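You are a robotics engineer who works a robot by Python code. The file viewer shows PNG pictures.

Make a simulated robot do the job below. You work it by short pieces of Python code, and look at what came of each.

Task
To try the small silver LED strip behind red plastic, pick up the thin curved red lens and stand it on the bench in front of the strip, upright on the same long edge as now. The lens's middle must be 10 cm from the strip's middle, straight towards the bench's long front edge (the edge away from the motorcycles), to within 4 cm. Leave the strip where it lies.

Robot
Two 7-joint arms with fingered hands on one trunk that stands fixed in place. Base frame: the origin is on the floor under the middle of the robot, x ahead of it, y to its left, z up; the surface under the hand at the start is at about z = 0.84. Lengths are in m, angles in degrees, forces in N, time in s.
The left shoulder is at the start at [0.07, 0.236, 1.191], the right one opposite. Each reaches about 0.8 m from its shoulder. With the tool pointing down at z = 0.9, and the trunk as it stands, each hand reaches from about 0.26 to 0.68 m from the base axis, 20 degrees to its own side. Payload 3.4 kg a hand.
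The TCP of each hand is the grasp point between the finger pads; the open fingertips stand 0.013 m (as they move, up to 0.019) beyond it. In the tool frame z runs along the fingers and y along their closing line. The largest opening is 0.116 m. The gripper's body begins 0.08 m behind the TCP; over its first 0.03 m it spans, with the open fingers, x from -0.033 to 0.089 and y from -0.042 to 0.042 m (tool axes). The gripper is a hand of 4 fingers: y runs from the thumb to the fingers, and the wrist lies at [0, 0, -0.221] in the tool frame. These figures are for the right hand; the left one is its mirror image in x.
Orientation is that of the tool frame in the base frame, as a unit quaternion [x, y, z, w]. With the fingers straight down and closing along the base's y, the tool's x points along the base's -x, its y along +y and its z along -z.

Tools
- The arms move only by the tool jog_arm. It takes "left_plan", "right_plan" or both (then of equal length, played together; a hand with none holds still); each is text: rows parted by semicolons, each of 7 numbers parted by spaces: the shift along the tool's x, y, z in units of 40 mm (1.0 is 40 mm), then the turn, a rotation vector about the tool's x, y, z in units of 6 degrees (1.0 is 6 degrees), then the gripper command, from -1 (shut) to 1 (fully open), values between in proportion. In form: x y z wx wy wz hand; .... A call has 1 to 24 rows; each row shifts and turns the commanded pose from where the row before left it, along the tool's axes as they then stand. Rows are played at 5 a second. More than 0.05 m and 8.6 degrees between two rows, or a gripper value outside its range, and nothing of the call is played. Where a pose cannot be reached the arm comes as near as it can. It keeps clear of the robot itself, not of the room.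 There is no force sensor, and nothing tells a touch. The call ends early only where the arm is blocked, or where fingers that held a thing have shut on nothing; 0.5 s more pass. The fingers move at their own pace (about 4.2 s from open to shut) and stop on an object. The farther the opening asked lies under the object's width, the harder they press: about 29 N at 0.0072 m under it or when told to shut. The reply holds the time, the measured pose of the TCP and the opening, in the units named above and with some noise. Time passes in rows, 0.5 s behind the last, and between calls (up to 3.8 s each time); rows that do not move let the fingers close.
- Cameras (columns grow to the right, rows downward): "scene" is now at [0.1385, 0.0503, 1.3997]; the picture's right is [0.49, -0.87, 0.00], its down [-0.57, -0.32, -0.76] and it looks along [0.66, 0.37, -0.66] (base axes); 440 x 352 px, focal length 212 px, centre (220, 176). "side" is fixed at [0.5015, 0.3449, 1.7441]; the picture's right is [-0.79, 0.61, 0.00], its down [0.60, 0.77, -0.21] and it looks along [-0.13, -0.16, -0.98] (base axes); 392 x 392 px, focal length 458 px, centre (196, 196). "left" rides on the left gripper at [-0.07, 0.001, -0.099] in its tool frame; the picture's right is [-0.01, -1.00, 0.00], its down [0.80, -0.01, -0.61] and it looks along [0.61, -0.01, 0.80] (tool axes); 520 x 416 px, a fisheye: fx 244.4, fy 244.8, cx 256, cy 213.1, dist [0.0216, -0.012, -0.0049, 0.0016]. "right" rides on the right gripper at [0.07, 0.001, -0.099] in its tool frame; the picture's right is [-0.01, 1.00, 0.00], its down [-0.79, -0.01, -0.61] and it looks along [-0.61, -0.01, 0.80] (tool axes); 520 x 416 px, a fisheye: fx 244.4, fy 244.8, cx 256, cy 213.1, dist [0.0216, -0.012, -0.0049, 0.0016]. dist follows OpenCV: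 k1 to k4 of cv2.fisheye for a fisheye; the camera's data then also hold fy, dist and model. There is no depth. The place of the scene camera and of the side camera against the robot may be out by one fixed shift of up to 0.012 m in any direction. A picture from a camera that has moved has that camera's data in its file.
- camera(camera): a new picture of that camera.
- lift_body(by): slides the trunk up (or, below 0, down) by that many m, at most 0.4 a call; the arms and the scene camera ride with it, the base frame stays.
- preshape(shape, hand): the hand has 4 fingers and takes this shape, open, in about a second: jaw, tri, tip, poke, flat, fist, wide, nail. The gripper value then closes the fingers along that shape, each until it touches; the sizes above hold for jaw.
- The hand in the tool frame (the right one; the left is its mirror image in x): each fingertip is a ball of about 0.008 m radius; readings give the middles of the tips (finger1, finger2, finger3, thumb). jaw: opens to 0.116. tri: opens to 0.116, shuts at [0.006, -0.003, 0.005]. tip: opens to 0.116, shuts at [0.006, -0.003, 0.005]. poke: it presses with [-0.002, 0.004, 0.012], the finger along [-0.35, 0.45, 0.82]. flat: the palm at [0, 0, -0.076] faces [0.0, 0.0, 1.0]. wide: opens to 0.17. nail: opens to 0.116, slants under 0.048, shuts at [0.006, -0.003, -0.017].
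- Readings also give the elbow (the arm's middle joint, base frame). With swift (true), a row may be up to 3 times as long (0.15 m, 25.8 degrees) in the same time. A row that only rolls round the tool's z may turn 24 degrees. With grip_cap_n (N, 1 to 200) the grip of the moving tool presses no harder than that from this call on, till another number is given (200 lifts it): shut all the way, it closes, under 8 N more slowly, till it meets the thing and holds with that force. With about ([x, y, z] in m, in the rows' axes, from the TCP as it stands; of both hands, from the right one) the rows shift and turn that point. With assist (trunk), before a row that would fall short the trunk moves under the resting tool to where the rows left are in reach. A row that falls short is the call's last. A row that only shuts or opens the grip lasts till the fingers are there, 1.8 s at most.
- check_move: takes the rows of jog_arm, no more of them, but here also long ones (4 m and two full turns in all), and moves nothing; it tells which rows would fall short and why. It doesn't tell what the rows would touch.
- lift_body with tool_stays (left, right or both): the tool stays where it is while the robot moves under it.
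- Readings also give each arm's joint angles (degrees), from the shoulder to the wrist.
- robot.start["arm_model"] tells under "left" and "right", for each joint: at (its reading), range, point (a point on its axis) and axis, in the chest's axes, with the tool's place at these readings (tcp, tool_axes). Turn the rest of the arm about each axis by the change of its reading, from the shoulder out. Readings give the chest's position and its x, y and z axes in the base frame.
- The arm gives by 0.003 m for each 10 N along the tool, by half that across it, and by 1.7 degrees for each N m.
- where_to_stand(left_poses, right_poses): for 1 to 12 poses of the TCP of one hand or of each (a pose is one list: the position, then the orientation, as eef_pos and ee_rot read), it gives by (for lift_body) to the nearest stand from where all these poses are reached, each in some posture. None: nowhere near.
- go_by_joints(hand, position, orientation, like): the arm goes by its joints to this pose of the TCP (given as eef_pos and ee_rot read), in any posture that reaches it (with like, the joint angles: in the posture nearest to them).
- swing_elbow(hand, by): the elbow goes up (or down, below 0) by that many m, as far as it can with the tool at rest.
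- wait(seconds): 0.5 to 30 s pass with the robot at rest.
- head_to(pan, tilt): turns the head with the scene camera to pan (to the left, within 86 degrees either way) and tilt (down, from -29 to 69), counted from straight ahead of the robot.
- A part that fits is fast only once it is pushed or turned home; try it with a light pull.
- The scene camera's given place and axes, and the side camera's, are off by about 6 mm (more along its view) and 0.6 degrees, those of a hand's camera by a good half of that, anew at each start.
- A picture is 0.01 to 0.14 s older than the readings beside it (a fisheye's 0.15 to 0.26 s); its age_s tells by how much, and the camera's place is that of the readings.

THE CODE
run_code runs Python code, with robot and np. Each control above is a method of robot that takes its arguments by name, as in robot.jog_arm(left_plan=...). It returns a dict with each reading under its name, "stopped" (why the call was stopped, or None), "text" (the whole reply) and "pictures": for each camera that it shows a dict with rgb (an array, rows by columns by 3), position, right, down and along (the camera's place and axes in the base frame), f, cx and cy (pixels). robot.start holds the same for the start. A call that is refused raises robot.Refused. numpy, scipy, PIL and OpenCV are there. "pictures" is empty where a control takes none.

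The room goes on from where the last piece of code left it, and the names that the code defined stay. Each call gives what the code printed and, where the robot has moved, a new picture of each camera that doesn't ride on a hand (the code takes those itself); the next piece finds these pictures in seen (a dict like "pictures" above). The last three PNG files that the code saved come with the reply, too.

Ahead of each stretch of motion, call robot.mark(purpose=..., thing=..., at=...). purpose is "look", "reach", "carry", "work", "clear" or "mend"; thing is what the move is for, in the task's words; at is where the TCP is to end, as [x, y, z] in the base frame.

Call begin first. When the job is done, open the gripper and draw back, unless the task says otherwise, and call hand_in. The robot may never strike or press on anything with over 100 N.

Request:
begin()

```text
The code runs in /workdir/runs/start0.
time: 0.0
left_eef_pos: [0.3262, 0.4436, 1.1625]
left_ee_rot: [-0.001, 1.0, 0.0, 0.0]
left_opening: 0.116
left_shape: jaw
left_fingertips: [[-0.0188, 0.066, 0.0048], [0.0194, 0.0665, 0.0053], [0.0192, -0.066, 0.0047], [-0.0192, -0.0655, 0.0049]]
left_joint angles: [27.9, 126.5, -14.1, 110.0, -53.9, 94.7, -81.9]
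left_elbow: [0.0209, 0.46, 1.342]
right_eef_pos: [0.4776, 0.0884, 1.1662]
right_ee_rot: [0.0, 1.0, 0.0, -0.001]
right_opening: 0.1161
right_shape: jaw
right_fingertips: [[0.0198, 0.0657, 0.0051], [-0.0187, 0.0664, 0.0047], [-0.0189, -0.0659, 0.0055], [0.0193, -0.0667, 0.0053]]
right_joint angles: [120.0, -12.0, -98.2, 45.2, -58.9, 100.6, 148.0]
right_elbow: [0.2968, -0.1513, 1.3205]
trunk travel left (down, up): [-0.698, 0.242]
chest position: [0.0034, 0.0033, 1.1922]
chest axes: [[1.0, 0.0, -0.0021], [0.0, 1.0, -0.0019], [0.0021, 0.0019, 1.0]]
head pan, tilt: [29.1, 40.8]
at 0 s; pictures: scene, side
```

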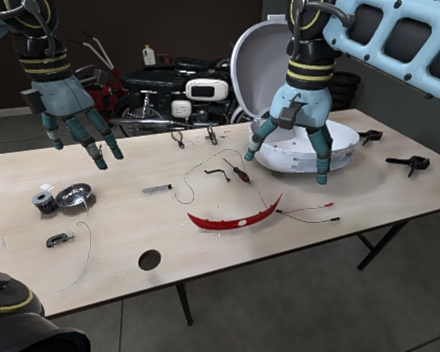

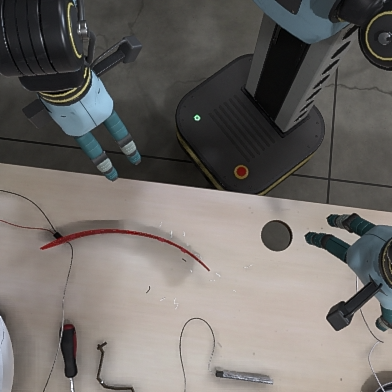

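```python
from PIL import Image
import cv2
print(robot.start.keys())
def show(p,name,s=3,box=None):
    im=Image.fromarray(p['rgb'])
    if box: im=im.crop(box)
    im=im.resize((int(im.width*s),int(im.height*s)),Image.BICUBIC); im.save(name)
P=robot.start['pictures']
for k,v in P.items(): print(k,{a:b for a,b in v.items() if a!='rgb'})
show(P['scene'],'scene.png'); show(P['side'],'side.png')
print(robot.start['arm_model'])
```

```text
dict_keys(['stopped', 'text', 'time', 'left_eef_pos', 'left_ee_rot', 'left_opening', 'left_shape', 'left_fingertips', 'left_joint angles', 'left_elbow', 'right_eef_pos', 'right_ee_rot', 'right_opening', 'right_shape', 'right_fingertips', 'right_joint angles', 'right_elbow', 'trunk travel left (down, up)', 'chest position', 'chest axes', 'head pan, tilt', 'pictures', 'arm_model'])
scene {'position': array([0.1385, 0.0503, 1.3997]), 'right': array([ 4.865e-01, -8.737e-01,  7.000e-04]), 'down': array([-0.5723, -0.3193, -0.7554]), 'along': array([ 0.6601,  0.3671, -0.6553]), 'f': 212.4, 'cx': 220.0, 'cy': 176.0, 'age_s': 0.024}
right {'position': array([0.4083, 0.0894, 1.2662]), 'right': array([ 8.6e-03,  1.0e+00, -3.0e-04]), 'down': array([ 0.7961, -0.0066,  0.605 ]), 'along': array([ 0.605 , -0.0055, -0.7962]), 'f': 244.4, 'cx': 256.0, 'cy': 213.1, 'fy': 244.8, 'dist': array([ 0.0216, -0.012 , -0.0049,  0.0016]), 'model': 'fisheye', 'age_s': 0.194}
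left {'position': array([0.3958, 0.4443, 1.2624]), 'right': array([ 0.0113, -0.9999, -0.002 ]), 'down': array([-0.7945, -0.0102,  0.6071]), 'along': array([-0.6071, -0.0052, -0.7946]), 'f': 244.4, 'cx': 256.0, 'cy': 213.1, 'fy': 244.8, 'dist': array([ 0.0216, -0.012 , -0.0049,  0.0016]), 'model': 'fisheye', 'age_s': 0.16}
side {'position': array([0.5015, 0.3449, 1.7441]), 'right': array([-0.7891,  0.6142,  0.    ]), 'down': array([ 0.6011,  0.7722, -0.2059]), 'along': array([-0.1265, -0.1625, -0.9786]), 'f': 458.4, 'cx': 196.0, 'cy': 196.0, 'age_s': 0.1}
{'left': {'at': [27.86, 126.45, -14.08, 110.02, -53.86, 94.67, -81.9], 'range': [[-66.0, 170.0], [-23.0, 147.0], [-147.0, 147.0], [2.0, 144.0], [-164.0, 164.0], [-115.0, 115.0], [-172.0, 172.0]], 'point': [[0.0675, 0.1669, 0.0006], [0.0675, 0.2338, 0.0007], [0.0447, 0.2997, 0.0439], [0.0185, 0.4576, 0.1527], [0.1161, 0.4671, 0.178], [0.3197, 0.4383, 0.1955], [0.3199, 0.4385, 0.1405]], 'axis': [[0.0, -1.0, -0.0019], [0.8832, -0.0009, 0.4691], [0.2787, -0.8033, -0.5263], [0.1512, 0.5779, -0.802], [-0.9865, 0.1397, -0.0853], [0.1399, 0.9902, 0.0044], [-0.0045, -0.0039, 1.0]], 'slides': [False, False, False, False, False, False, False], 'tcp': [0.3207, 0.4391, -0.0259], 'tool_axes': [[-1.0, -0.0011, -0.0045], [-0.0011, 1.0, 0.0039], [0.0045, 0.0039, -1.0]]}, 'right': {'at': [120.05, -12.03, -98.19, 45.2, -58.91, 100.56, 148.04], 'range': [[-66.0, 170.0], [-23.0, 147.0], [-147.0, 147.0], [2.0, 144.0], [-164.0, 164.0], [-115.0, 115.0], [-172.0, 172.0]], 'point': [[0.0675, -0.1715, -0.0001], [0.0675, -0.2384, -0.0002], [0.1369, -0.2214, 0.0401], [0.2957, -0.1539, 0.1278], [0.3656, -0.0883, 0.1606], [0.4729, 0.0837, 0.1991], [0.473, 0.0839, 0.1441]], 'axis': [[0.0, -1.0, -0.0019], [0.5025, 0.0017, -0.8646], [0.8456, 0.2075, 0.4919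], [-0.5231, 0.1377, 0.8411], [0.52, 0.8335, 0.1869], [-0.8484, 0.5294, -0.0002], [0.0022, 0.0031, -1.0]], 'slides': [False, False, False, False, False, False, False], 'tcp': [0.4734, 0.0844, -0.0223], 'tool_axes': [[-1.0, 0.0001, -0.0022], [0.0, 1.0, 0.0031], [0.0022, 0.0031, -1.0]]}}
at 0 s; pictures: scene.png, side.png
```

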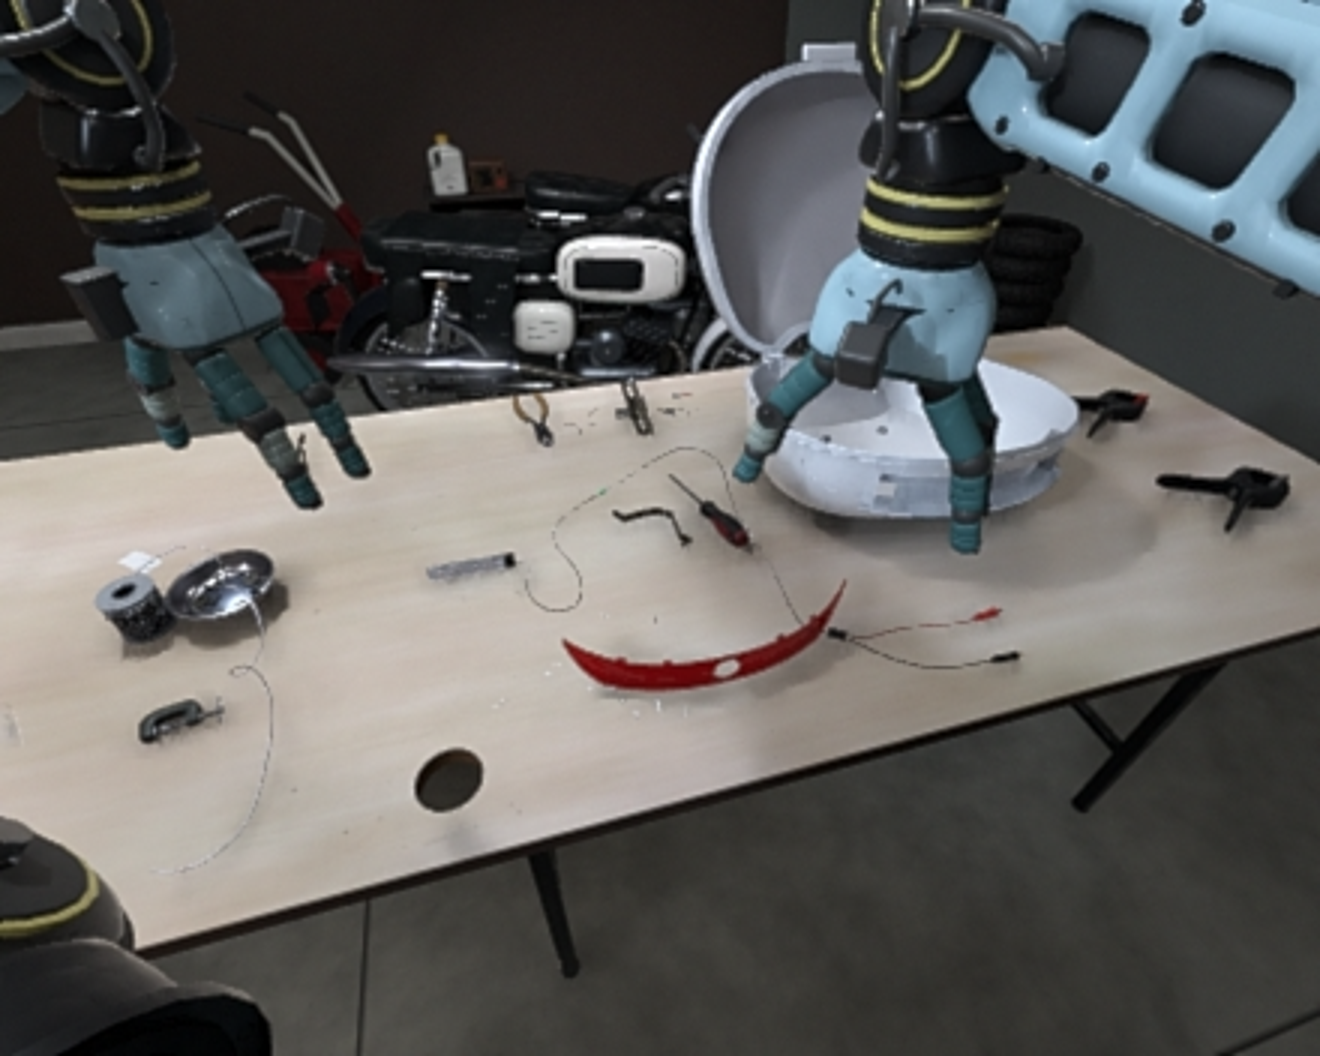

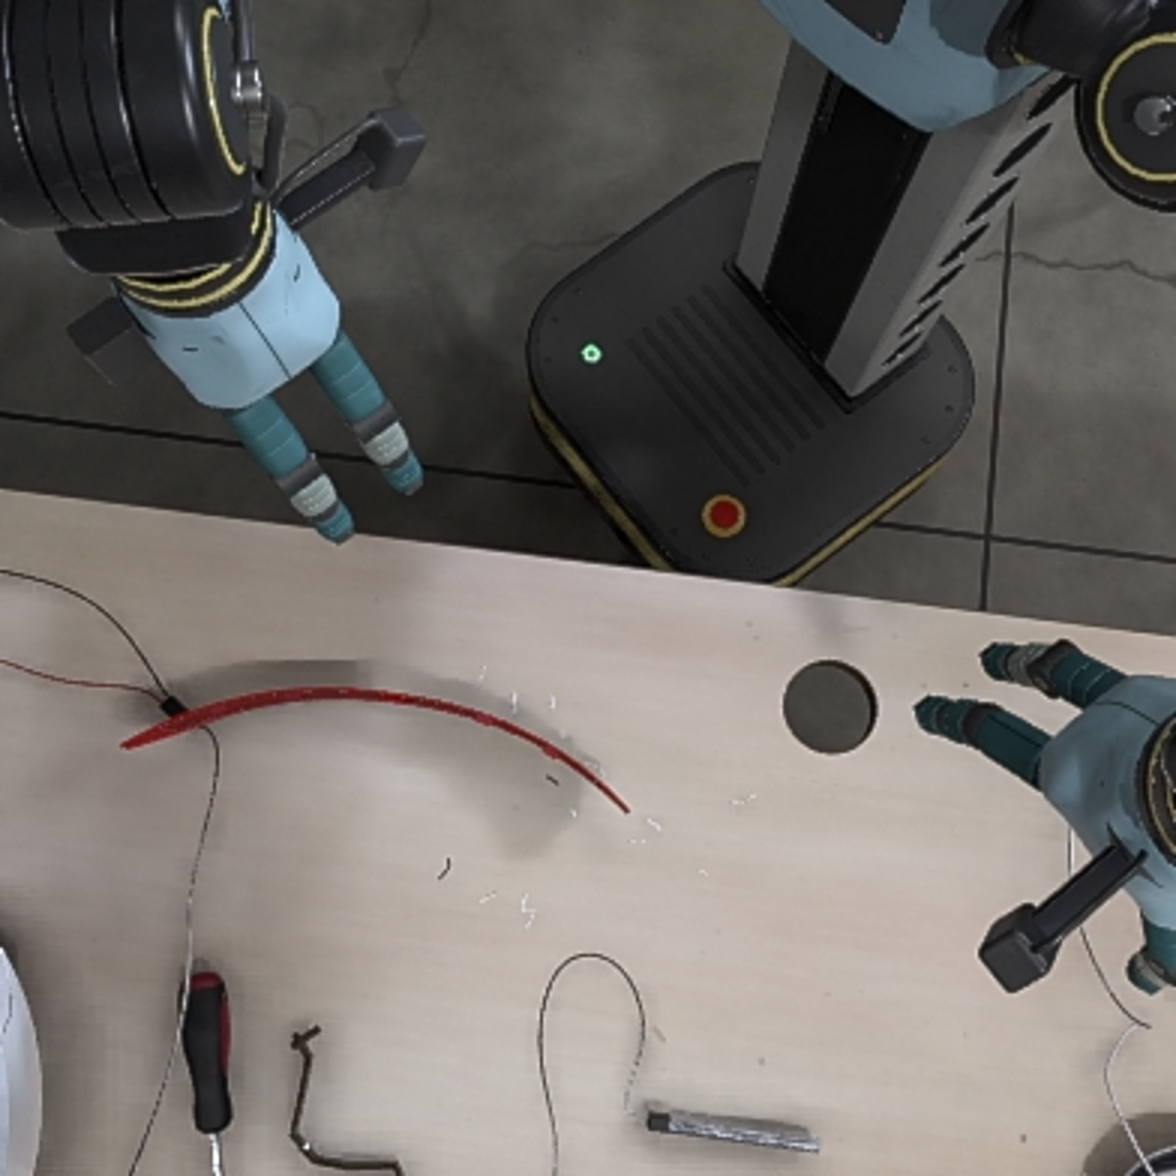

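```python
L0=robot.camera(camera='left')['pictures']['left'];R0=robot.camera(camera='right')['pictures']['right']
for v in (L0,R0): print({a:b for a,b in v.items() if a!='rgb'})
show(L0,'l.png',2);show(R0,'r.png',2)
```

```text
{'position': array([0.3958, 0.4443, 1.2624]), 'right': array([ 0.0113, -0.9999, -0.002 ]), 'down': array([-0.7945, -0.0102,  0.6071]), 'along': array([-0.6071, -0.0052, -0.7946]), 'f': 244.4, 'cx': 256.0, 'cy': 213.1, 'fy': 244.8, 'dist': array([ 0.0216, -0.012 , -0.0049,  0.0016]), 'model': 'fisheye', 'age_s': 0.16}
{'position': array([0.4083, 0.0894, 1.2662]), 'right': array([ 8.6e-03,  1.0e+00, -3.0e-04]), 'down': array([ 0.7961, -0.0066,  0.605 ]), 'along': array([ 0.605 , -0.0055, -0.7962]), 'f': 244.4, 'cx': 256.0, 'cy': 213.1, 'fy': 244.8, 'dist': array([ 0.0216, -0.012 , -0.0049,  0.0016]), 'model': 'fisheye', 'age_s': 0.194}
at 0 s; pictures: l.png, r.png
```

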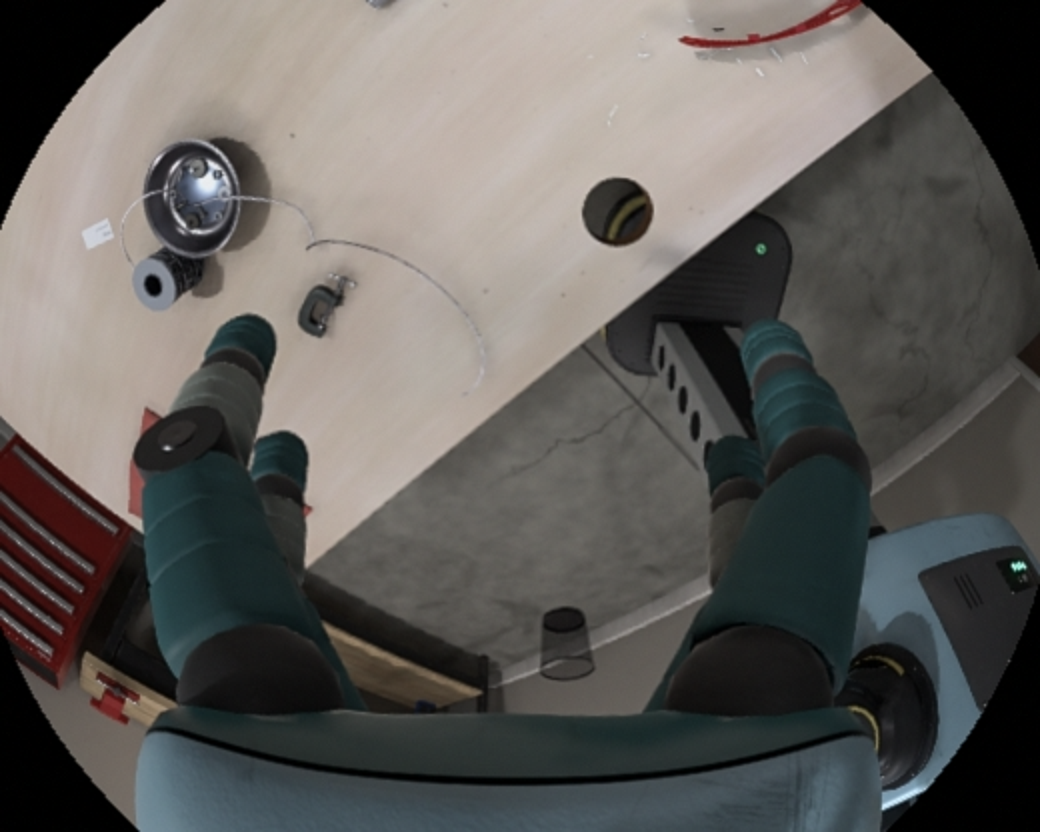

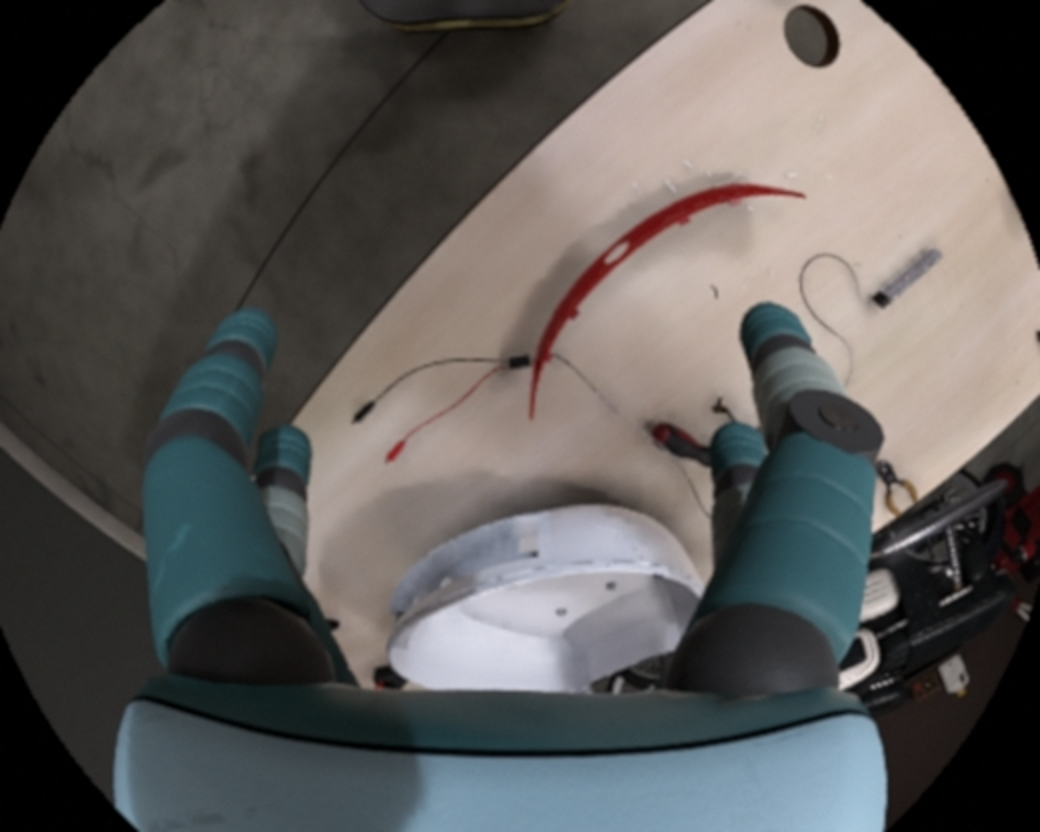

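```python
def ray(p,u,v):
    if p.get('model')=='fisheye':
        K=np.array([[p['f'],0,p['cx']],[0,p['fy'],p['cy']],[0,0,1.]])
        x,y=cv2.fisheye.undistortPoints(np.array([[[u,v]]],float),K,np.array(p['dist'],float))[0,0]
    else: x,y=(u-p['cx'])/p['f'],(v-p['cy'])/p['f']
    d=x*p['right']+y*p['down']+p['along']; return np.array(p['position']),d/np.linalg.norm(d)
def onz(p,u,v,z=0.84):
    o,d=ray(p,u,v); return o+d*(z-o[2])/d[2]
def proj(p,X):
    X=np.atleast_2d(X)-p['position']; c=np.stack([X@p['right'],X@p['down'],X@p['along']],1)
    if p.get('model')=='fisheye':
        r=np.hypot(c[:,0],c[:,1]); th=np.arctan2(r,c[:,2]); k=p['dist']
        td=th*(1+k[0]*th**2+k[1]*th**4+k[2]*th**6+k[3]*th**8)
        return np.stack([p['cx']+p['f']*td*c[:,0]/r,p['cy']+p['fy']*td*c[:,1]/r],1)
    return np.stack([p['cx']+p['f']*c[:,0]/c[:,2],p['cy']+p['f']*c[:,1]/c[:,2]],1)
def tri(obs):
    A=np.zeros((3,3));b=np.zeros(3);rs=[ray(*o) for o in obs]
    for o,d in rs:
        M=np.eye(3)-np.outer(d,d);A+=M;b+=M@o
    X=np.linalg.solve(A,b)
    return X,[round(float(np.linalg.norm(np.cross(X-o,d))),4) for o,d in rs]
def crop(p,name,box,s):
    im=Image.fromarray(p['rgb']).crop(box); im=im.resize((im.width*s,im.height*s),Image.BICUBIC)
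    a=np.array(im)
    for x in range((box[0]//10+1)*10,box[2],10):
        X=int((x-box[0]+0.5)*s); cv2.line(a,(X,0),(X,8),(0,0,255),1); cv2.putText(a,str(x),(X-12,20),0,0.35,(0,0,255),1)
    for y in range((box[1]//10+1)*10,box[3],10):
        Y=int((y-box[1]+0.5)*s); cv2.line(a,(0,Y),(8,Y),(0,0,255),1); cv2.putText(a,str(y),(10,Y+4),0,0.35,(0,0,255),1)
    Image.fromarray(a).save(name)
SC,SD=P['scene'],P['side']
crop(SC,'a.png',(130,160,300,250),7); crop(SD,'b.png',(30,200,230,290),6); crop(R0,'c.png',(240,70,480,230),5)
```

```text
at 0 s; pictures: a.png, b.png, c.png
```

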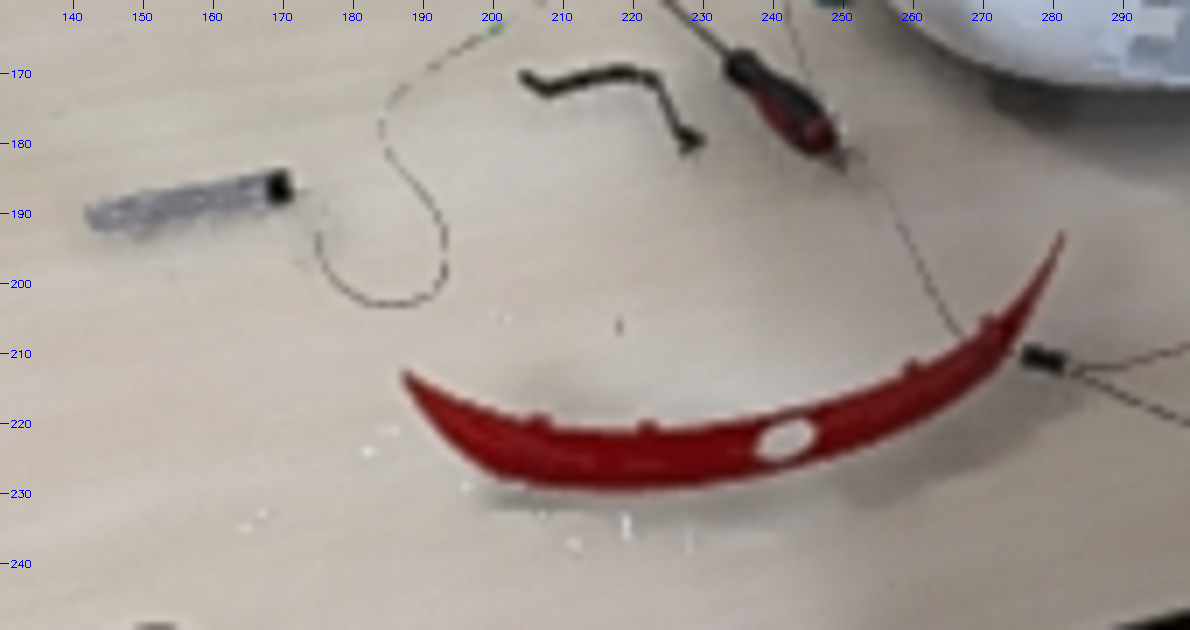

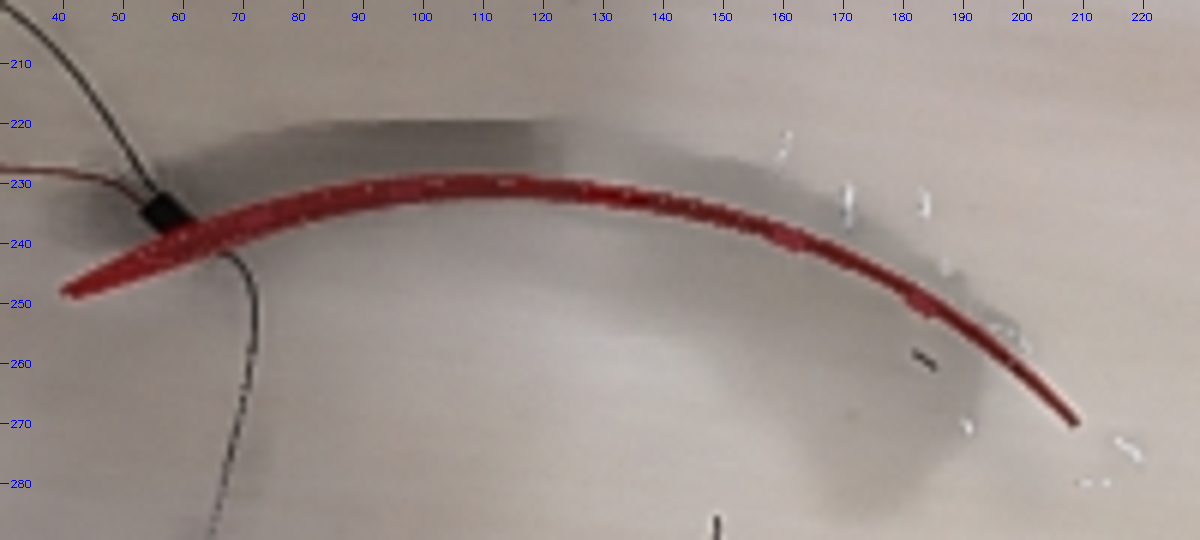

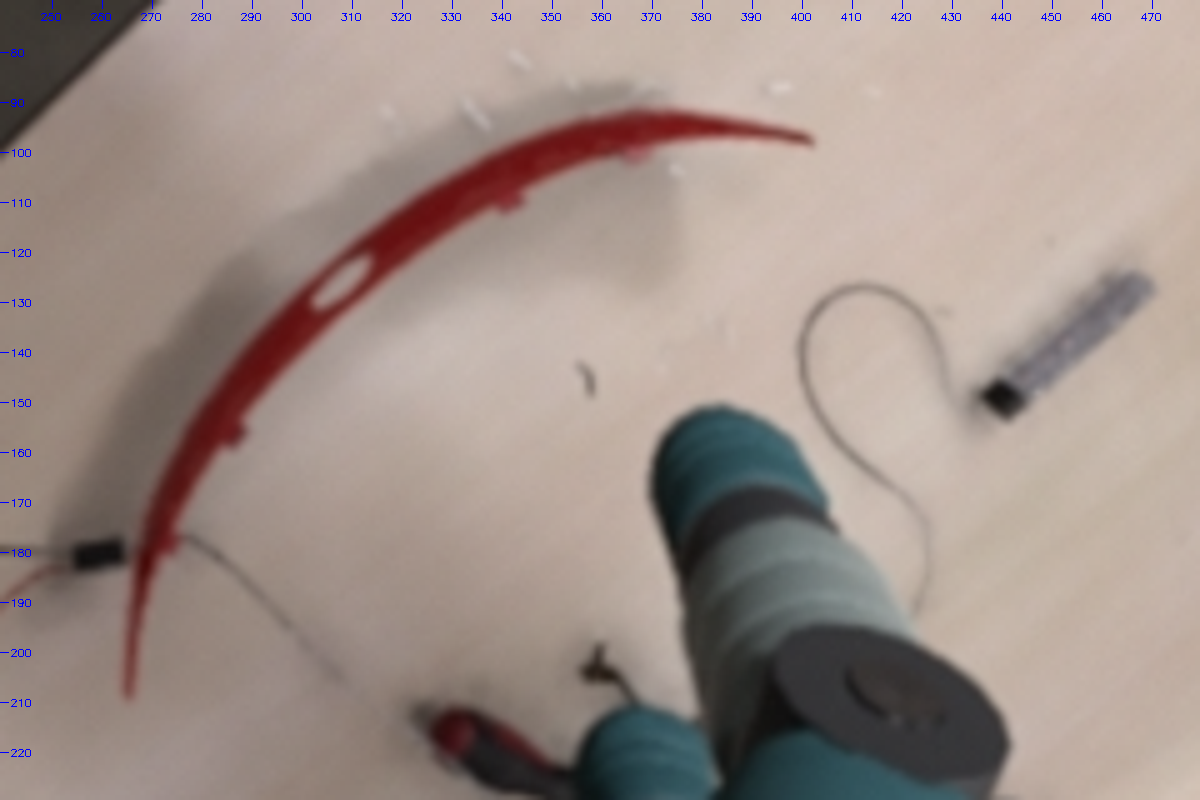

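```python
np.set_printoptions(precision=4,suppress=True)
pts={
'tipL':[(SC,187.3,212.7),(SD,209,270),(R0,402.5,97.7),(L0,339.5,20)],
'tipR':[(SC,281.6,192.8),(SD,40,248),(R0,265.4,209)],
'tab1':[(SC,206.8,219.5),(SD,183,250),(R0,366.5,100)],
'tab2':[(SC,222,220.4),(SD,161,239),(R0,341.5,109.7)],
'tab3':[(SC,260,212),(SD,96,231),(R0,286.7,156.5)],
'tab4':[(SC,271,205.5),(SD,73,235.5),(R0,273.5,178)],
'hole':[(SC,241.8,222.2),(R0,308,126)],
'stripblack':[(SC,169.5,186.3),(SD,218.7,373.3),(R0,440,149)],
'stripend':[(SC,142,190.7),(SD,272,380),(R0,469,125)],
'conn':[(SC,278.7,210.8),(SD,57,235),(R0,259.3,180.3)],
'bit':[(SC,218,206),(SD,148.5,289),(R0,357.3,145)],
'benchhole':[(SC,149.2,259.5),(SD,276,235),(R0,405.5,17.5),(L0,308.5,105.5)],
'white':[(SC,219,234.5),(SD,171,233),(R0,335,92.5)],
}
T={}
for k,o in pts.items():
    T[k],e=tri(o);print(k,T[k],e)
for k in ['bit','benchhole','white','stripblack']:
    print(k,[onz(*o) for o in pts[k]])
print('edge side',onz(SD,0,163),onz(SD,391,211))
print('edge scene',onz(SC,46,316),onz(SC,439,208))
print('far edge',onz(SC,0,154),onz(SC,354,109))
crop(SD,'b.png',(160,300,300,392),8)
```

```text
tipL [0.4549 0.3307 0.8952] [0.0075, 0.0043, 0.0021, 0.0015]
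tipR [0.6786 0.1074 0.8941] [0.0069, 0.0034, 0.0036]
tab1 [0.4707 0.2722 0.8796] [0.0073, 0.0045, 0.0029]
tab2 [0.4912 0.2304 0.879 ] [0.0079, 0.0046, 0.0034]
tab3 [0.5792 0.1429 0.8784] [0.0076, 0.005, 0.0026]
tab4 [0.6195 0.1219 0.8806] [0.0068, 0.003, 0.004]
hole [0.5346 0.1859 0.845 ] [0.0051, 0.0051]
stripblack [0.5545 0.4906 0.8472] [0.0069, 0.0059, 0.0012]
stripend [0.4839 0.559  0.8517] [0.007, 0.006, 0.0013]
conn [0.6469 0.0953 0.8422] [0.0092, 0.007, 0.0023]
bit [0.568  0.2878 0.8363] [0.0081, 0.0052, 0.003]
benchhole [0.3046 0.356  0.8383] [0.0095, 0.0035, 0.0031, 0.0038]
white [0.4683 0.2281 0.8386] [0.0079, 0.0049, 0.0035]
bit [array([0.5606, 0.2929, 0.84  ]), array([0.5699, 0.2833, 0.84  ]), array([0.5686, 0.2839, 0.84  ])]
benchhole [array([0.2989, 0.3634, 0.84  ]), array([0.3081, 0.3543, 0.84  ]), array([0.3058, 0.3514, 0.84  ]), array([0.3076, 0.3535, 0.84  ])]
white [array([0.4628, 0.2339, 0.84  ]), array([0.4698, 0.2235, 0.84  ]), array([0.471 , 0.2258, 0.84  ])]
stripblack [array([0.5563, 0.5026, 0.84  ]), array([0.5587, 0.4872, 0.84  ]), array([0.5573, 0.496 , 0.84  ])]
edge side [ 0.6587 -0.106   0.84  ] [0.0955 0.4587 0.84  ]
edge scene [0.0824 0.4735 0.84  ] [ 0.9219 -0.3735  0.84  ]
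far edge [0.3472 1.3146 0.84  ] [ 1.6803 -0.0617  0.84  ]
at 0 s; pictures: b.png
```

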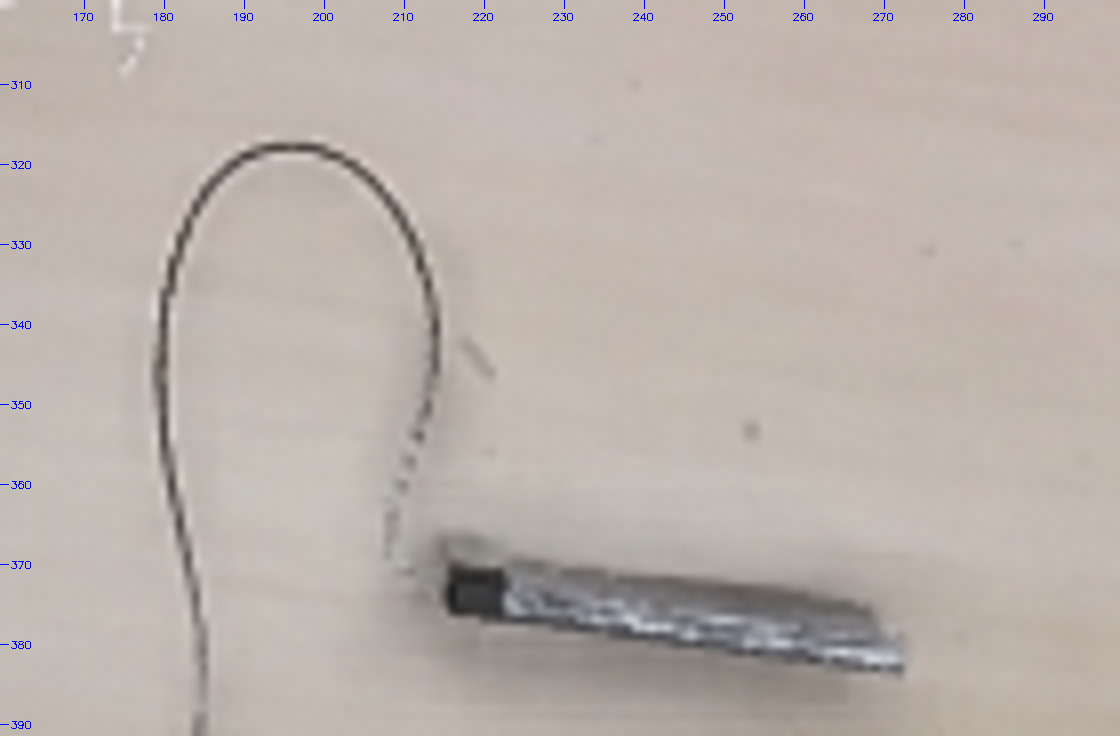

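```python
from scipy.optimize import least_squares
from scipy.spatial.transform import Rotation as Rot
cams=[SC,SD,R0,L0]; sig=[(0.006,0.6),(0.006,0.6),(0.003,0.35),(0.003,0.35)]
def adj(p,d):
    q=dict(p);R=Rot.from_rotvec(d[3:]);q['position']=p['position']+d[:3]
    for k in('right','down','along'):q[k]=R.apply(p[k])
    return q
names=[k for k in pts if k!='hole']
idx=lambda p:[i for i,c in enumerate(cams) if c is p][0]
def res(x):
    cs=[adj(c,x[6*i:6*i+6]) for i,c in enumerate(cams)];r=[]
    for i in range(4): r+=list(x[6*i:6*i+3]/sig[i][0])+list(x[6*i+3:6*i+6]/np.radians(sig[i][1]))
    for j,k in enumerate(names):
        X=x[24+3*j:27+3*j]
        for p,u,v in pts[k]: r+=list((proj(cs[idx(p)],X)[0]-[u,v])/0.6)
        if k in('bit','white','benchhole'): r.append((X[2]-x[-1])/0.001)
    r.append((x[-1]-0.84)/0.004)
    return np.array(r)
s=least_squares(res,np.r_[np.zeros(24),np.concatenate([T[k] for k in names]),0.84],loss='soft_l1')
print(s.cost,s.x[:24].reshape(4,6),s.x[-1])
SC2,SD2,R2,L2=[adj(c,s.x[6*i:6*i+6]) for i,c in enumerate(cams)]
dSC,dSD=s.x[0:6],s.x[6:12]
T2={k:s.x[24+3*j:27+3*j] for j,k in enumerate(names)};zb=s.x[-1]
for k in T2:print(k,T2[k])
e0,e1=onz(SD2,0,163,zb),onz(SD2,391,211,zb); eu=(e1-e0)/np.linalg.norm(e1-e0); fr=np.array([-eu[1],eu[0],0]); print('along',eu,'front',fr)
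Q=np.array([T2[k][:2] for k in['tipL','tab1','tab2','tab3','tab4','tipR']])
c=least_squares(lambda c:np.linalg.norm(Q-c[:2],axis=1)-c[2],[0.7,0.4,0.27]);print(c.x,c.fun);C=c.x
def redmask(p):
    a=p['rgb'].astype(int);return (a[...,0]>1.6*a[...,1])&(a[...,0]>60)
m=redmask(SC)
def oncyl(p,u,v,R):
    o,d=ray(p,u,v);a=d[:2]@d[:2];b=2*d[:2]@(o[:2]-C[:2]);cc=(o[:2]-C[:2])@(o[:2]-C[:2])-R*R
    t=(-b-np.sqrt(b*b-4*a*cc))/2/a;return o+t*d
mid=np.r_[C[:2],0]+fr*C[2];print('mid',mid)
for u in range(190,280,5):
    vs=np.where(m[190:235,u])[0]+190
    if len(vs):
        a=oncyl(SC2,u,vs.min()-.5,C[2]-.0005);b=oncyl(SC2,u,vs.max()+.5,C[2]+.0025)
        print(u,round((a-mid)@eu,3),round(a[2],3),'|',round((b-mid)@eu,3),round(b[2],3))
S=(onz(SD2,215.5,373,0.848)+onz(SD2,272.5,381,0.848))/2;print('strip',S)
for uv in[(214,340),(210,325),(203,319),(196,317.5),(188,319.5),(182,328),(179.5,345)]:
    w=onz(SD2,*uv,zb)-S;print('wire',round(w@eu,3),round(w@fr,3))
print('hole in bench',(T2['benchhole']-S)@eu,(T2['benchhole']-S)@fr)
```

```text
8.517343788155515 [[ 0.0029 -0.0057 -0.0015 -0.0052 -0.0058 -0.0002]
 [-0.0011 -0.0005 -0.0006  0.0014  0.0011  0.0066]
 [-0.0002  0.001  -0.0006 -0.0004  0.0016 -0.0033]
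 [-0.0002  0.0002  0.0018  0.0001  0.0011 -0.0007]] 0.8390972881886527
tipL [0.4556 0.3285 0.8948]
tipR [0.6797 0.1052 0.8939]
tab1 [0.4712 0.2689 0.8816]
tab2 [0.4918 0.2272 0.8812]
tab3 [0.5797 0.1404 0.8797]
tab4 [0.6204 0.1196 0.881 ]
stripblack [0.5549 0.487  0.8484]
stripend [0.4845 0.5548 0.8531]
conn [0.6473 0.093  0.8434]
bit [0.5682 0.2844 0.839 ]
benchhole [0.3057 0.3534 0.8389]
white [0.4696 0.2255 0.8394]
along [-0.7111  0.7031  0.    ] front [-0.7031 -0.7111  0.    ]
[0.7143 0.3637 0.261 ] [ 0.0001 -0.0001  0.     -0.0003  0.0005 -0.0002]
mid [0.5308 0.1781 0.    ]
190 0.152 0.89 | 0.153 0.874
195 0.138 0.887 | 0.141 0.855
200 0.125 0.882 | 0.128 0.84
205 0.111 0.881 | 0.113 0.839
210 0.097 0.879 | 0.099 0.837
215 0.083 0.875 | 0.084 0.839
220 0.069 0.876 | 0.069 0.839
225 0.054 0.88 | 0.054 0.838
230 0.039 0.878 | 0.039 0.841
235 0.024 0.88 | 0.022 0.838
240 0.008 0.875 | 0.006 0.843
245 -0.008 0.879 | -0.01 0.842
250 -0.025 0.877 | -0.028 0.839
255 -0.043 0.878 | -0.047 0.839
260 -0.061 0.882 | -0.067 0.837
265 -0.082 0.873 | -0.087 0.837
270 -0.102 0.883 | -0.109 0.84
275 -0.127 0.876 | -0.132 0.851
strip [0.5221 0.5204 0.848 ]
wire -0.062 0.057
wire -0.073 0.083
wire -0.087 0.093
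wire -0.101 0.094
wire -0.116 0.088
wire -0.125 0.071
wire -0.126 0.04
hole in bench 0.03644649888572736 0.27095822891550253
at 0 s; pictures: none, as the robot has not moved
```

```python
def smooth(n):
    t=np.arange(1,n+1)/n; return t*t*(3-2*t)
def rows(p0,R0_,poses,grips):
    out=[];p,R=np.array(p0,float),R0_
    for (q,Rq),g in zip(poses,grips):
        d=R.inv().apply(q-p)/0.04; w=np.degrees((R.inv()*Rq).as_rotvec())/6
        out.append(' '.join('%.4f'%v for v in[*d,*w,g])); p,R=q,Rq
    return '; '.join(out)
def line(p0,Ra,p1,Rb,n):
    rv=(Ra.inv()*Rb).as_rotvec();p0=np.array(p0);p1=np.array(p1)
    return[(p0+(p1-p0)*s,Ra*Rot.from_rotvec(rv*s)) for s in smooth(n)]
def bez(ps,s):
    ps=[np.array(p,float) for p in ps]
    while len(ps)>1: ps=[a+(b-a)*s for a,b in zip(ps[:-1],ps[1:])]
    return ps[0]
st=robot.start
pL,RL=np.array(st['left_eef_pos']),Rot.from_quat(st['left_ee_rot'])
pR,RR=np.array(st['right_eef_pos']),Rot.from_quat(st['right_ee_rot'])
ch=T2['tipL']-T2['tipR'];ch[2]=0;ch/=np.linalg.norm(ch);nf=np.array([-ch[1],ch[0],0])
mid=np.r_[C[:2],0]+nf*C[2];print(ch,nf,mid)
RG=Rot.from_matrix(np.stack([ch,-nf,[0,0,-1]],1));print(RG.as_quat())
pre=mid+[0,0,0.925]
n=16
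rv=(RL.inv()*RG).as_rotvec()
pathL=[(bez([pL,pre+[-0.03,0.04,0.09],pre],s),RL*Rot.from_rotvec(rv*s)) for s in smooth(n)]
pR1=np.array([0.42,-0.13,pR[2]])
pathR=line(pR,RR,pR1,RR,10);pathR+= [pathR[-1]]*(n-10)
lp=rows(pL,RL,pathL,np.maximum(np.linspace(0.9,-0.45,n),-0.25));rp=rows(pR,RR,pathR,[1]*n)
print(lp)
print(robot.check_move(left_plan=lp,right_plan=rp)['text'])
goal=np.r_[S[:2],0]+fr*0.122;print(goal)
print(robot.where_to_stand(left_poses=[[*(mid+[0,0,0.866]),*RG.as_quat()],[*(goal+[0,0,0.866]),*RG.as_quat()]])['text'])
```

```text
[-0.7084  0.7058  0.    ] [-0.7058 -0.7084  0.    ] [0.5301 0.1788 0.    ]
[0.3818 0.9242 0.     0.    ]
-0.0969 -0.1259 0.0826 0.0000 0.0000 0.0842 0.9000; -0.2721 -0.3470 0.2316 0.0000 0.0000 0.2381 0.8100; -0.4212 -0.5104 0.3541 0.0000 0.0000 0.3699 0.7200; -0.5432 -0.6088 0.4489 0.0000 0.0000 0.4798 0.6300; -0.6344 -0.6433 0.5159 0.0000 0.0000 0.5677 0.5400; -0.6904 -0.6219 0.5564 0.0000 0.0000 0.6337 0.4500; -0.7079 -0.5577 0.5723 0.0000 0.0000 0.6776 0.3600; -0.6866 -0.4666 0.5662 0.0000 0.0000 0.6996 0.2700; -0.6305 -0.3646 0.5412 0.0000 0.0000 0.6996 0.1800; -0.5472 -0.2657 0.5004 0.0000 0.0000 0.6776 0.0900; -0.4476 -0.1799 0.4467 0.0000 0.0000 0.6337 -0.0000; -0.3432 -0.1127 0.3828 0.0000 0.0000 0.5677 -0.0900; -0.2445 -0.0650 0.3107 0.0000 0.0000 0.4798 -0.1800; -0.1587 -0.0341 0.2315 0.0000 0.0000 0.3699 -0.2500; -0.0880 -0.0156 0.1453 0.0000 0.0000 0.2381 -0.2500; -0.0285 -0.0044 0.0507 0.0000 0.0000 0.0842 -0.2500
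left hand would fall short: row 14, 15 (row 14: joint 1, 2 at its end (1 is at the shoulder); short by 0.012 m and 2.0 degrees; the last pose is in reach with the trunk moved by 0.05 m; with assist the robot looks for a place from which the rows are in reach)
left fingertips at the last pose, as now bent (base frame): [[0.588, 0.211, 0.92], [0.561, 0.238, 0.92], [0.468, 0.144, 0.92], [0.495, 0.118, 0.92]]
right fingertips at the last pose, as now bent (base frame): [[0.4, -0.065, 1.162], [0.438, -0.065, 1.162], [0.438, -0.197, 1.162], [0.4, -0.197, 1.162]]
[0.4363 0.4337 0.    ]
by: 0.0
at 0 s; pictures: scene, side
```

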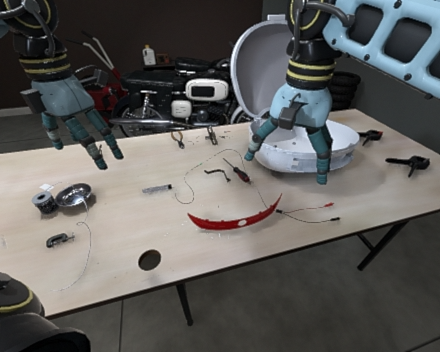

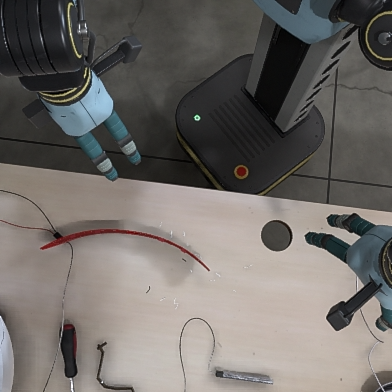

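```python
AM=st['arm_model'];chp=np.array(st['chest position']);chR=np.array(st['chest axes']).T
def fk(q,side='left',dz=0):
    m=AM[side];R=np.eye(3);t=np.zeros(3);P_=[]
    for i in range(7):
        p=np.array(m['point'][i]);a=np.array(m['axis'][i]);a=a/np.linalg.norm(a)
        P_.append(chR@(R@p+t)+chp+[0,0,dz])
        Ri=Rot.from_rotvec(a*np.radians(q[i]-m['at'][i])).as_matrix()
        t=R@(p-Ri@p)+t;R=R@Ri
    return chR@(R@np.array(m['tcp'])+t)+chp+[0,0,dz],Rot.from_matrix(chR@R@np.array(m['tool_axes']).T),np.array(P_)
rng=np.array(AM['left']['range']);q0=np.array(AM['left']['at'])
def ik(p,R,qi,w=1e-5,side='left',dz=0):
    def f(q):
        a,b,_=fk(q,side,dz);return np.r_[a-p,0.2*(b.inv()*R).as_rotvec(),w*(q-qi)]
    s=least_squares(f,np.clip(qi,rng[:,0]+.1,rng[:,1]-.1),bounds=(rng[:,0],rng[:,1]));return s.x,np.linalg.norm(s.fun[:6])
q=q0
for p,R in pathL:
    q,e=ik(p,R,q);print(q.round(0),round(e,4),fk(q)[2][3])
rs=np.random.default_rng(0);sol=[]
for i in range(30):
    q,e=ik(pre,RG,rs.uniform(rng[:,0],rng[:,1]))
    if e<0.001: sol.append(q)
for q in sorted(sol,key=lambda q:np.abs(q-q0).max()):print(q.round(0),fk(q)[2][3])
```

```text
[ 26. 126. -13. 110. -54.  94. -81.] 0.0 [0.0284 0.4626 1.3438]
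[ 22. 125. -10. 111. -54.  92. -80.] 0.0 [0.0398 0.464  1.3444]
[ 15. 125.  -5. 112. -54.  89. -78.] 0.0 [0.0582 0.4633 1.3481]
[  6. 126.   2. 113. -54.  84. -77.] 0.0 [0.0834 0.458  1.3555]
[ -5. 129.   9. 112. -53.  78. -77.] 0.0 [0.1141 0.4471 1.3645]
[-15. 133.  15. 111. -52.  72. -78.] 0.0 [0.1481 0.4315 1.3707]
[-25. 138.  20. 108. -51.  68. -79.] 0.0 [0.1823 0.4133 1.3716]
[-33. 142.  25. 105. -50.  64. -81.] 0.0 [0.2137 0.3943 1.3669]
[-40. 146.  28. 101. -50.  62. -83.] 0.0 [0.2406 0.3774 1.357 ]
[-48. 147.  35.  97. -55.  63. -83.] 0.0 [0.2631 0.374  1.3334]
[-55. 147.  41.  93. -60.  64. -84.] 0.0 [0.2802 0.3701 1.3109]
[-62. 147.  48.  90. -64.  66. -85.] 0.0 [0.2925 0.3683 1.2885]
[-66. 147.  51.  89. -68.  66. -87.] 0.0022 [0.2988 0.3674 1.274 ]
[-66. 147.  50.  90. -68.  64. -88.] 0.0087 [0.2988 0.3677 1.2735]
[-66. 147.  49.  90. -68.  62. -90.] 0.0126 [0.2988 0.3679 1.2732]
[-66. 147.  49.  90. -68.  61. -90.] 0.0139 [0.2988 0.368  1.273 ]
[ 83.  38. -89.  85. -95.  87. -88.] [0.3033 0.3816 1.166 ]
[  71.   36.  -71.   85. -106.   96.  -89.] [0.2984 0.3757 1.1243]
[  53.   26.  -43.   85. -128.  111.  -97.] [0.2867 0.3379 1.0549]
[  51.   24.  -40.   85. -131.  112.  -99.] [0.2852 0.3316 1.0483]
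[ 107.   32. -122.   85.  107.  -69.   90.] [0.3091 0.363  1.2474]
[ 121.   20. -147.   85.  131.  -55.   81.] [0.3088 0.314  1.3068]
[  60.   31.  -55.   85.   62. -104.   87.] [0.2923 0.3593 1.0845]
[  58.   30.  -51.   85.   59. -106.   86.] [0.2907 0.3539 1.0756]
[  52.   25.  -41.   85.   50. -112.   82.] [0.2859 0.3348 1.0515]
[  49.   21.  -35.   85.   43. -115.   79.] [0.2824 0.319  1.037 ]
[  49.   21.  -35.   85.   43. -115.   79.] [0.2824 0.319  1.0369]
at 0 s; pictures: none, as the robot has not moved
```

```python
for seed in([83,38,-89,85,-95,87,-88],[95,36,-105,85,-85,78,-88]):
    pre=mid+[0,0,0.96]
    q1,e=ik(pre,RG,np.array(seed,float));print('target',q1.round(0),e)
    for s_ in np.linspace(0,1,9):
        p,R,J=fk(q0+(q1-q0)*s_);print(p,R.as_matrix()[:,2].round(2),J[3],round(np.linalg.norm(np.cross(p-pL,(pre-pL)/np.linalg.norm(pre-pL))),3))
    q=q1
    for p in(mid+[0,0,0.866],mid+[0,0,0.92],goal+[0,0,0.92],goal+[0,0,0.866]):
        q,e=ik(p,RG,q);print('  ',q.round(0),round(e,4))
for dz in(-0.12,-0.2):
    q=q0
    for p,R in line(pL+[0,0,dz],RL,mid+[0,0,0.866],RG,10): q,e=ik(p,R,q,dz=dz)
    print(dz,q.round(0),e)
```

```text
target [ 87.  38. -87.  86. -93.  91. -87.] 1.392573778080506e-07
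[0.324  0.4424 1.1648] [ 0.  0. -1.] [0.0222 0.4612 1.344 ] 0.003
[0.3403 0.4556 1.1255] [ 0.04 -0.13 -0.99] [0.0308 0.489  1.295 ] 0.037
[0.3646 0.4495 1.0817] [ 0.05 -0.24 -0.97] [0.053  0.5058 1.2477] 0.068
[0.3949 0.4244 1.0401] [ 0.03 -0.31 -0.95] [0.0873 0.5112 1.2066] 0.086
[0.4276 0.3836 1.0054] [-0.01 -0.35 -0.94] [0.1303 0.505  1.1757] 0.089
[0.4588 0.3325 0.9802] [-0.05 -0.33 -0.94] [0.178  0.4879 1.1573] 0.078
[0.4859 0.2776 0.9647] [-0.08 -0.27 -0.96] [0.2256 0.4609 1.1525] 0.056
[0.5091 0.2249 0.9581] [-0.07 -0.15 -0.99] [0.2688 0.4253 1.1606] 0.029
[0.5301 0.1788 0.96  ] [ 0. -0. -1.] [0.3037 0.3829 1.1796] 0.0
   [ 78.  36. -91.  82. -98.  80. -89.] 0.0
   [ 83.  38. -89.  85. -95.  86. -88.] 0.0
   [  82.   81.  -89.   99.  -93.   83. -116.] 0.0
   [  76.   78.  -93.   96.  -95.   74. -116.] 0.0
target [  98.   37. -104.   86.  -83.   82.  -88.] 1.401643991123555e-07
[0.324  0.4424 1.1648] [ 0.  0. -1.] [0.0222 0.4612 1.344 ] 0.003
[0.3409 0.4527 1.1223] [ 0.05 -0.16 -0.99] [0.0286 0.4896 1.2926] 0.038
[0.3673 0.4405 1.0764] [ 0.06 -0.3  -0.95] [0.0513 0.5064 1.244 ] 0.067
[0.3998 0.4074 1.0348] [ 0.04 -0.39 -0.92] [0.0879 0.5113 1.2039] 0.08
[0.4329 0.3588 1.0019] [-0.   -0.43 -0.9 ] [0.1341 0.5042 1.1769] 0.076
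[0.4622 0.3031 0.979 ] [-0.06 -0.41 -0.91] [0.1843 0.4861 1.1655] 0.06
[0.4861 0.2496 0.9647] [-0.09 -0.33 -0.94] [0.2328 0.4582 1.1702] 0.04
[0.5071 0.2064 0.9578] [-0.08 -0.19 -0.98] [0.2742 0.4222 1.1893] 0.021
[0.5301 0.1788 0.96  ] [ 0. -0. -1.] [0.3042 0.38   1.2196] 0.0
   [  89.   35. -108.   82.  -88.   72.  -88.] 0.0
   [  94.   36. -105.   85.  -85.   78.  -88.] 0.0
   [  97.   80. -106.   99.  -90.   80. -116.] 0.0
   [  91.   78. -110.   96.  -92.   72. -116.] 0.0
-0.12 [-66. 147.  58.  86. -68.  75. -91.] 0.0004478706029819003
-0.2 [-60. 147.  64.  82. -64.  85. -92.] 1.8144962924947672e-06
at 0 s; pictures: none, as the robot has not moved
```

```python
pre=mid+[0,0,0.95]
n=10
robot.mark(purpose='clear',thing='room for the left hand over the red lens',at=list(pR1))
r=robot.jog_arm(right_plan=rows(pR,RR,line(pR,RR,pR1,RR,n),[1]*n),left_plan=rows(pL,RL,[(pL,RL)]*n,np.linspace(0.9,0.0,n)))
print(r['stopped'],r['right_eef_pos'],r['right_elbow'])
if r['stopped'] is None and np.linalg.norm(np.array(r['right_eef_pos'])-pR1)<0.02:
    robot.mark(purpose='reach',thing='thin curved red lens',at=list(pre))
    r=robot.go_by_joints(hand='left',position=[float(v) for v in pre],orientation=[float(v) for v in RG.as_quat()],like=[87,38,-88,86,-93,89,-87])
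    print(r['text'])
    L1=robot.camera(camera='left')['pictures']['left'];show(L1,'l.png',2)
```

```text
None [0.4209, -0.1306, 1.165] [0.2583, -0.3839, 1.3235]
time: 6.8
left_eef_pos: [0.5297, 0.1776, 0.9492]
left_ee_rot: [0.38, 0.925, 0.0, 0.001]
left_opening: 0.0581
left_shape: jaw
left_fingertips: [[-0.0193, 0.0367, 0.0046], [0.0195, 0.0373, 0.0043], [0.0186, -0.0368, 0.0042], [-0.0189, -0.0375, 0.0044]]
left_joint angles: [86.0, 38.4, -87.4, 86.3, -93.3, 89.8, -87.0]
left_elbow: [0.3049, 0.3823, 1.1756]
right_eef_pos: [0.4213, -0.1303, 1.1651]
right_ee_rot: [0.0, 1.0, 0.0, -0.002]
right_opening: 0.1161
right_shape: jaw
right_fingertips: [[0.0198, 0.0657, 0.0051], [-0.0187, 0.0664, 0.0047], [-0.0189, -0.0659, 0.0055], [0.0193, -0.0667, 0.0053]]
right_joint angles: [126.2, 38.6, -97.9, 100.8, -59.5, 99.4, 152.8]
right_elbow: [0.2574, -0.384, 1.3232]
trunk travel left (down, up): [-0.698, 0.242]
chest position: [0.0031, 0.0013, 1.1907]
chest axes: [[1.0, -0.0001, -0.003], [0.0001, 1.0, -0.0001], [0.003, 0.0001, 1.0]]
head pan, tilt: [29.1, 40.8]
at 7 s; pictures: scene, side, l.png
```

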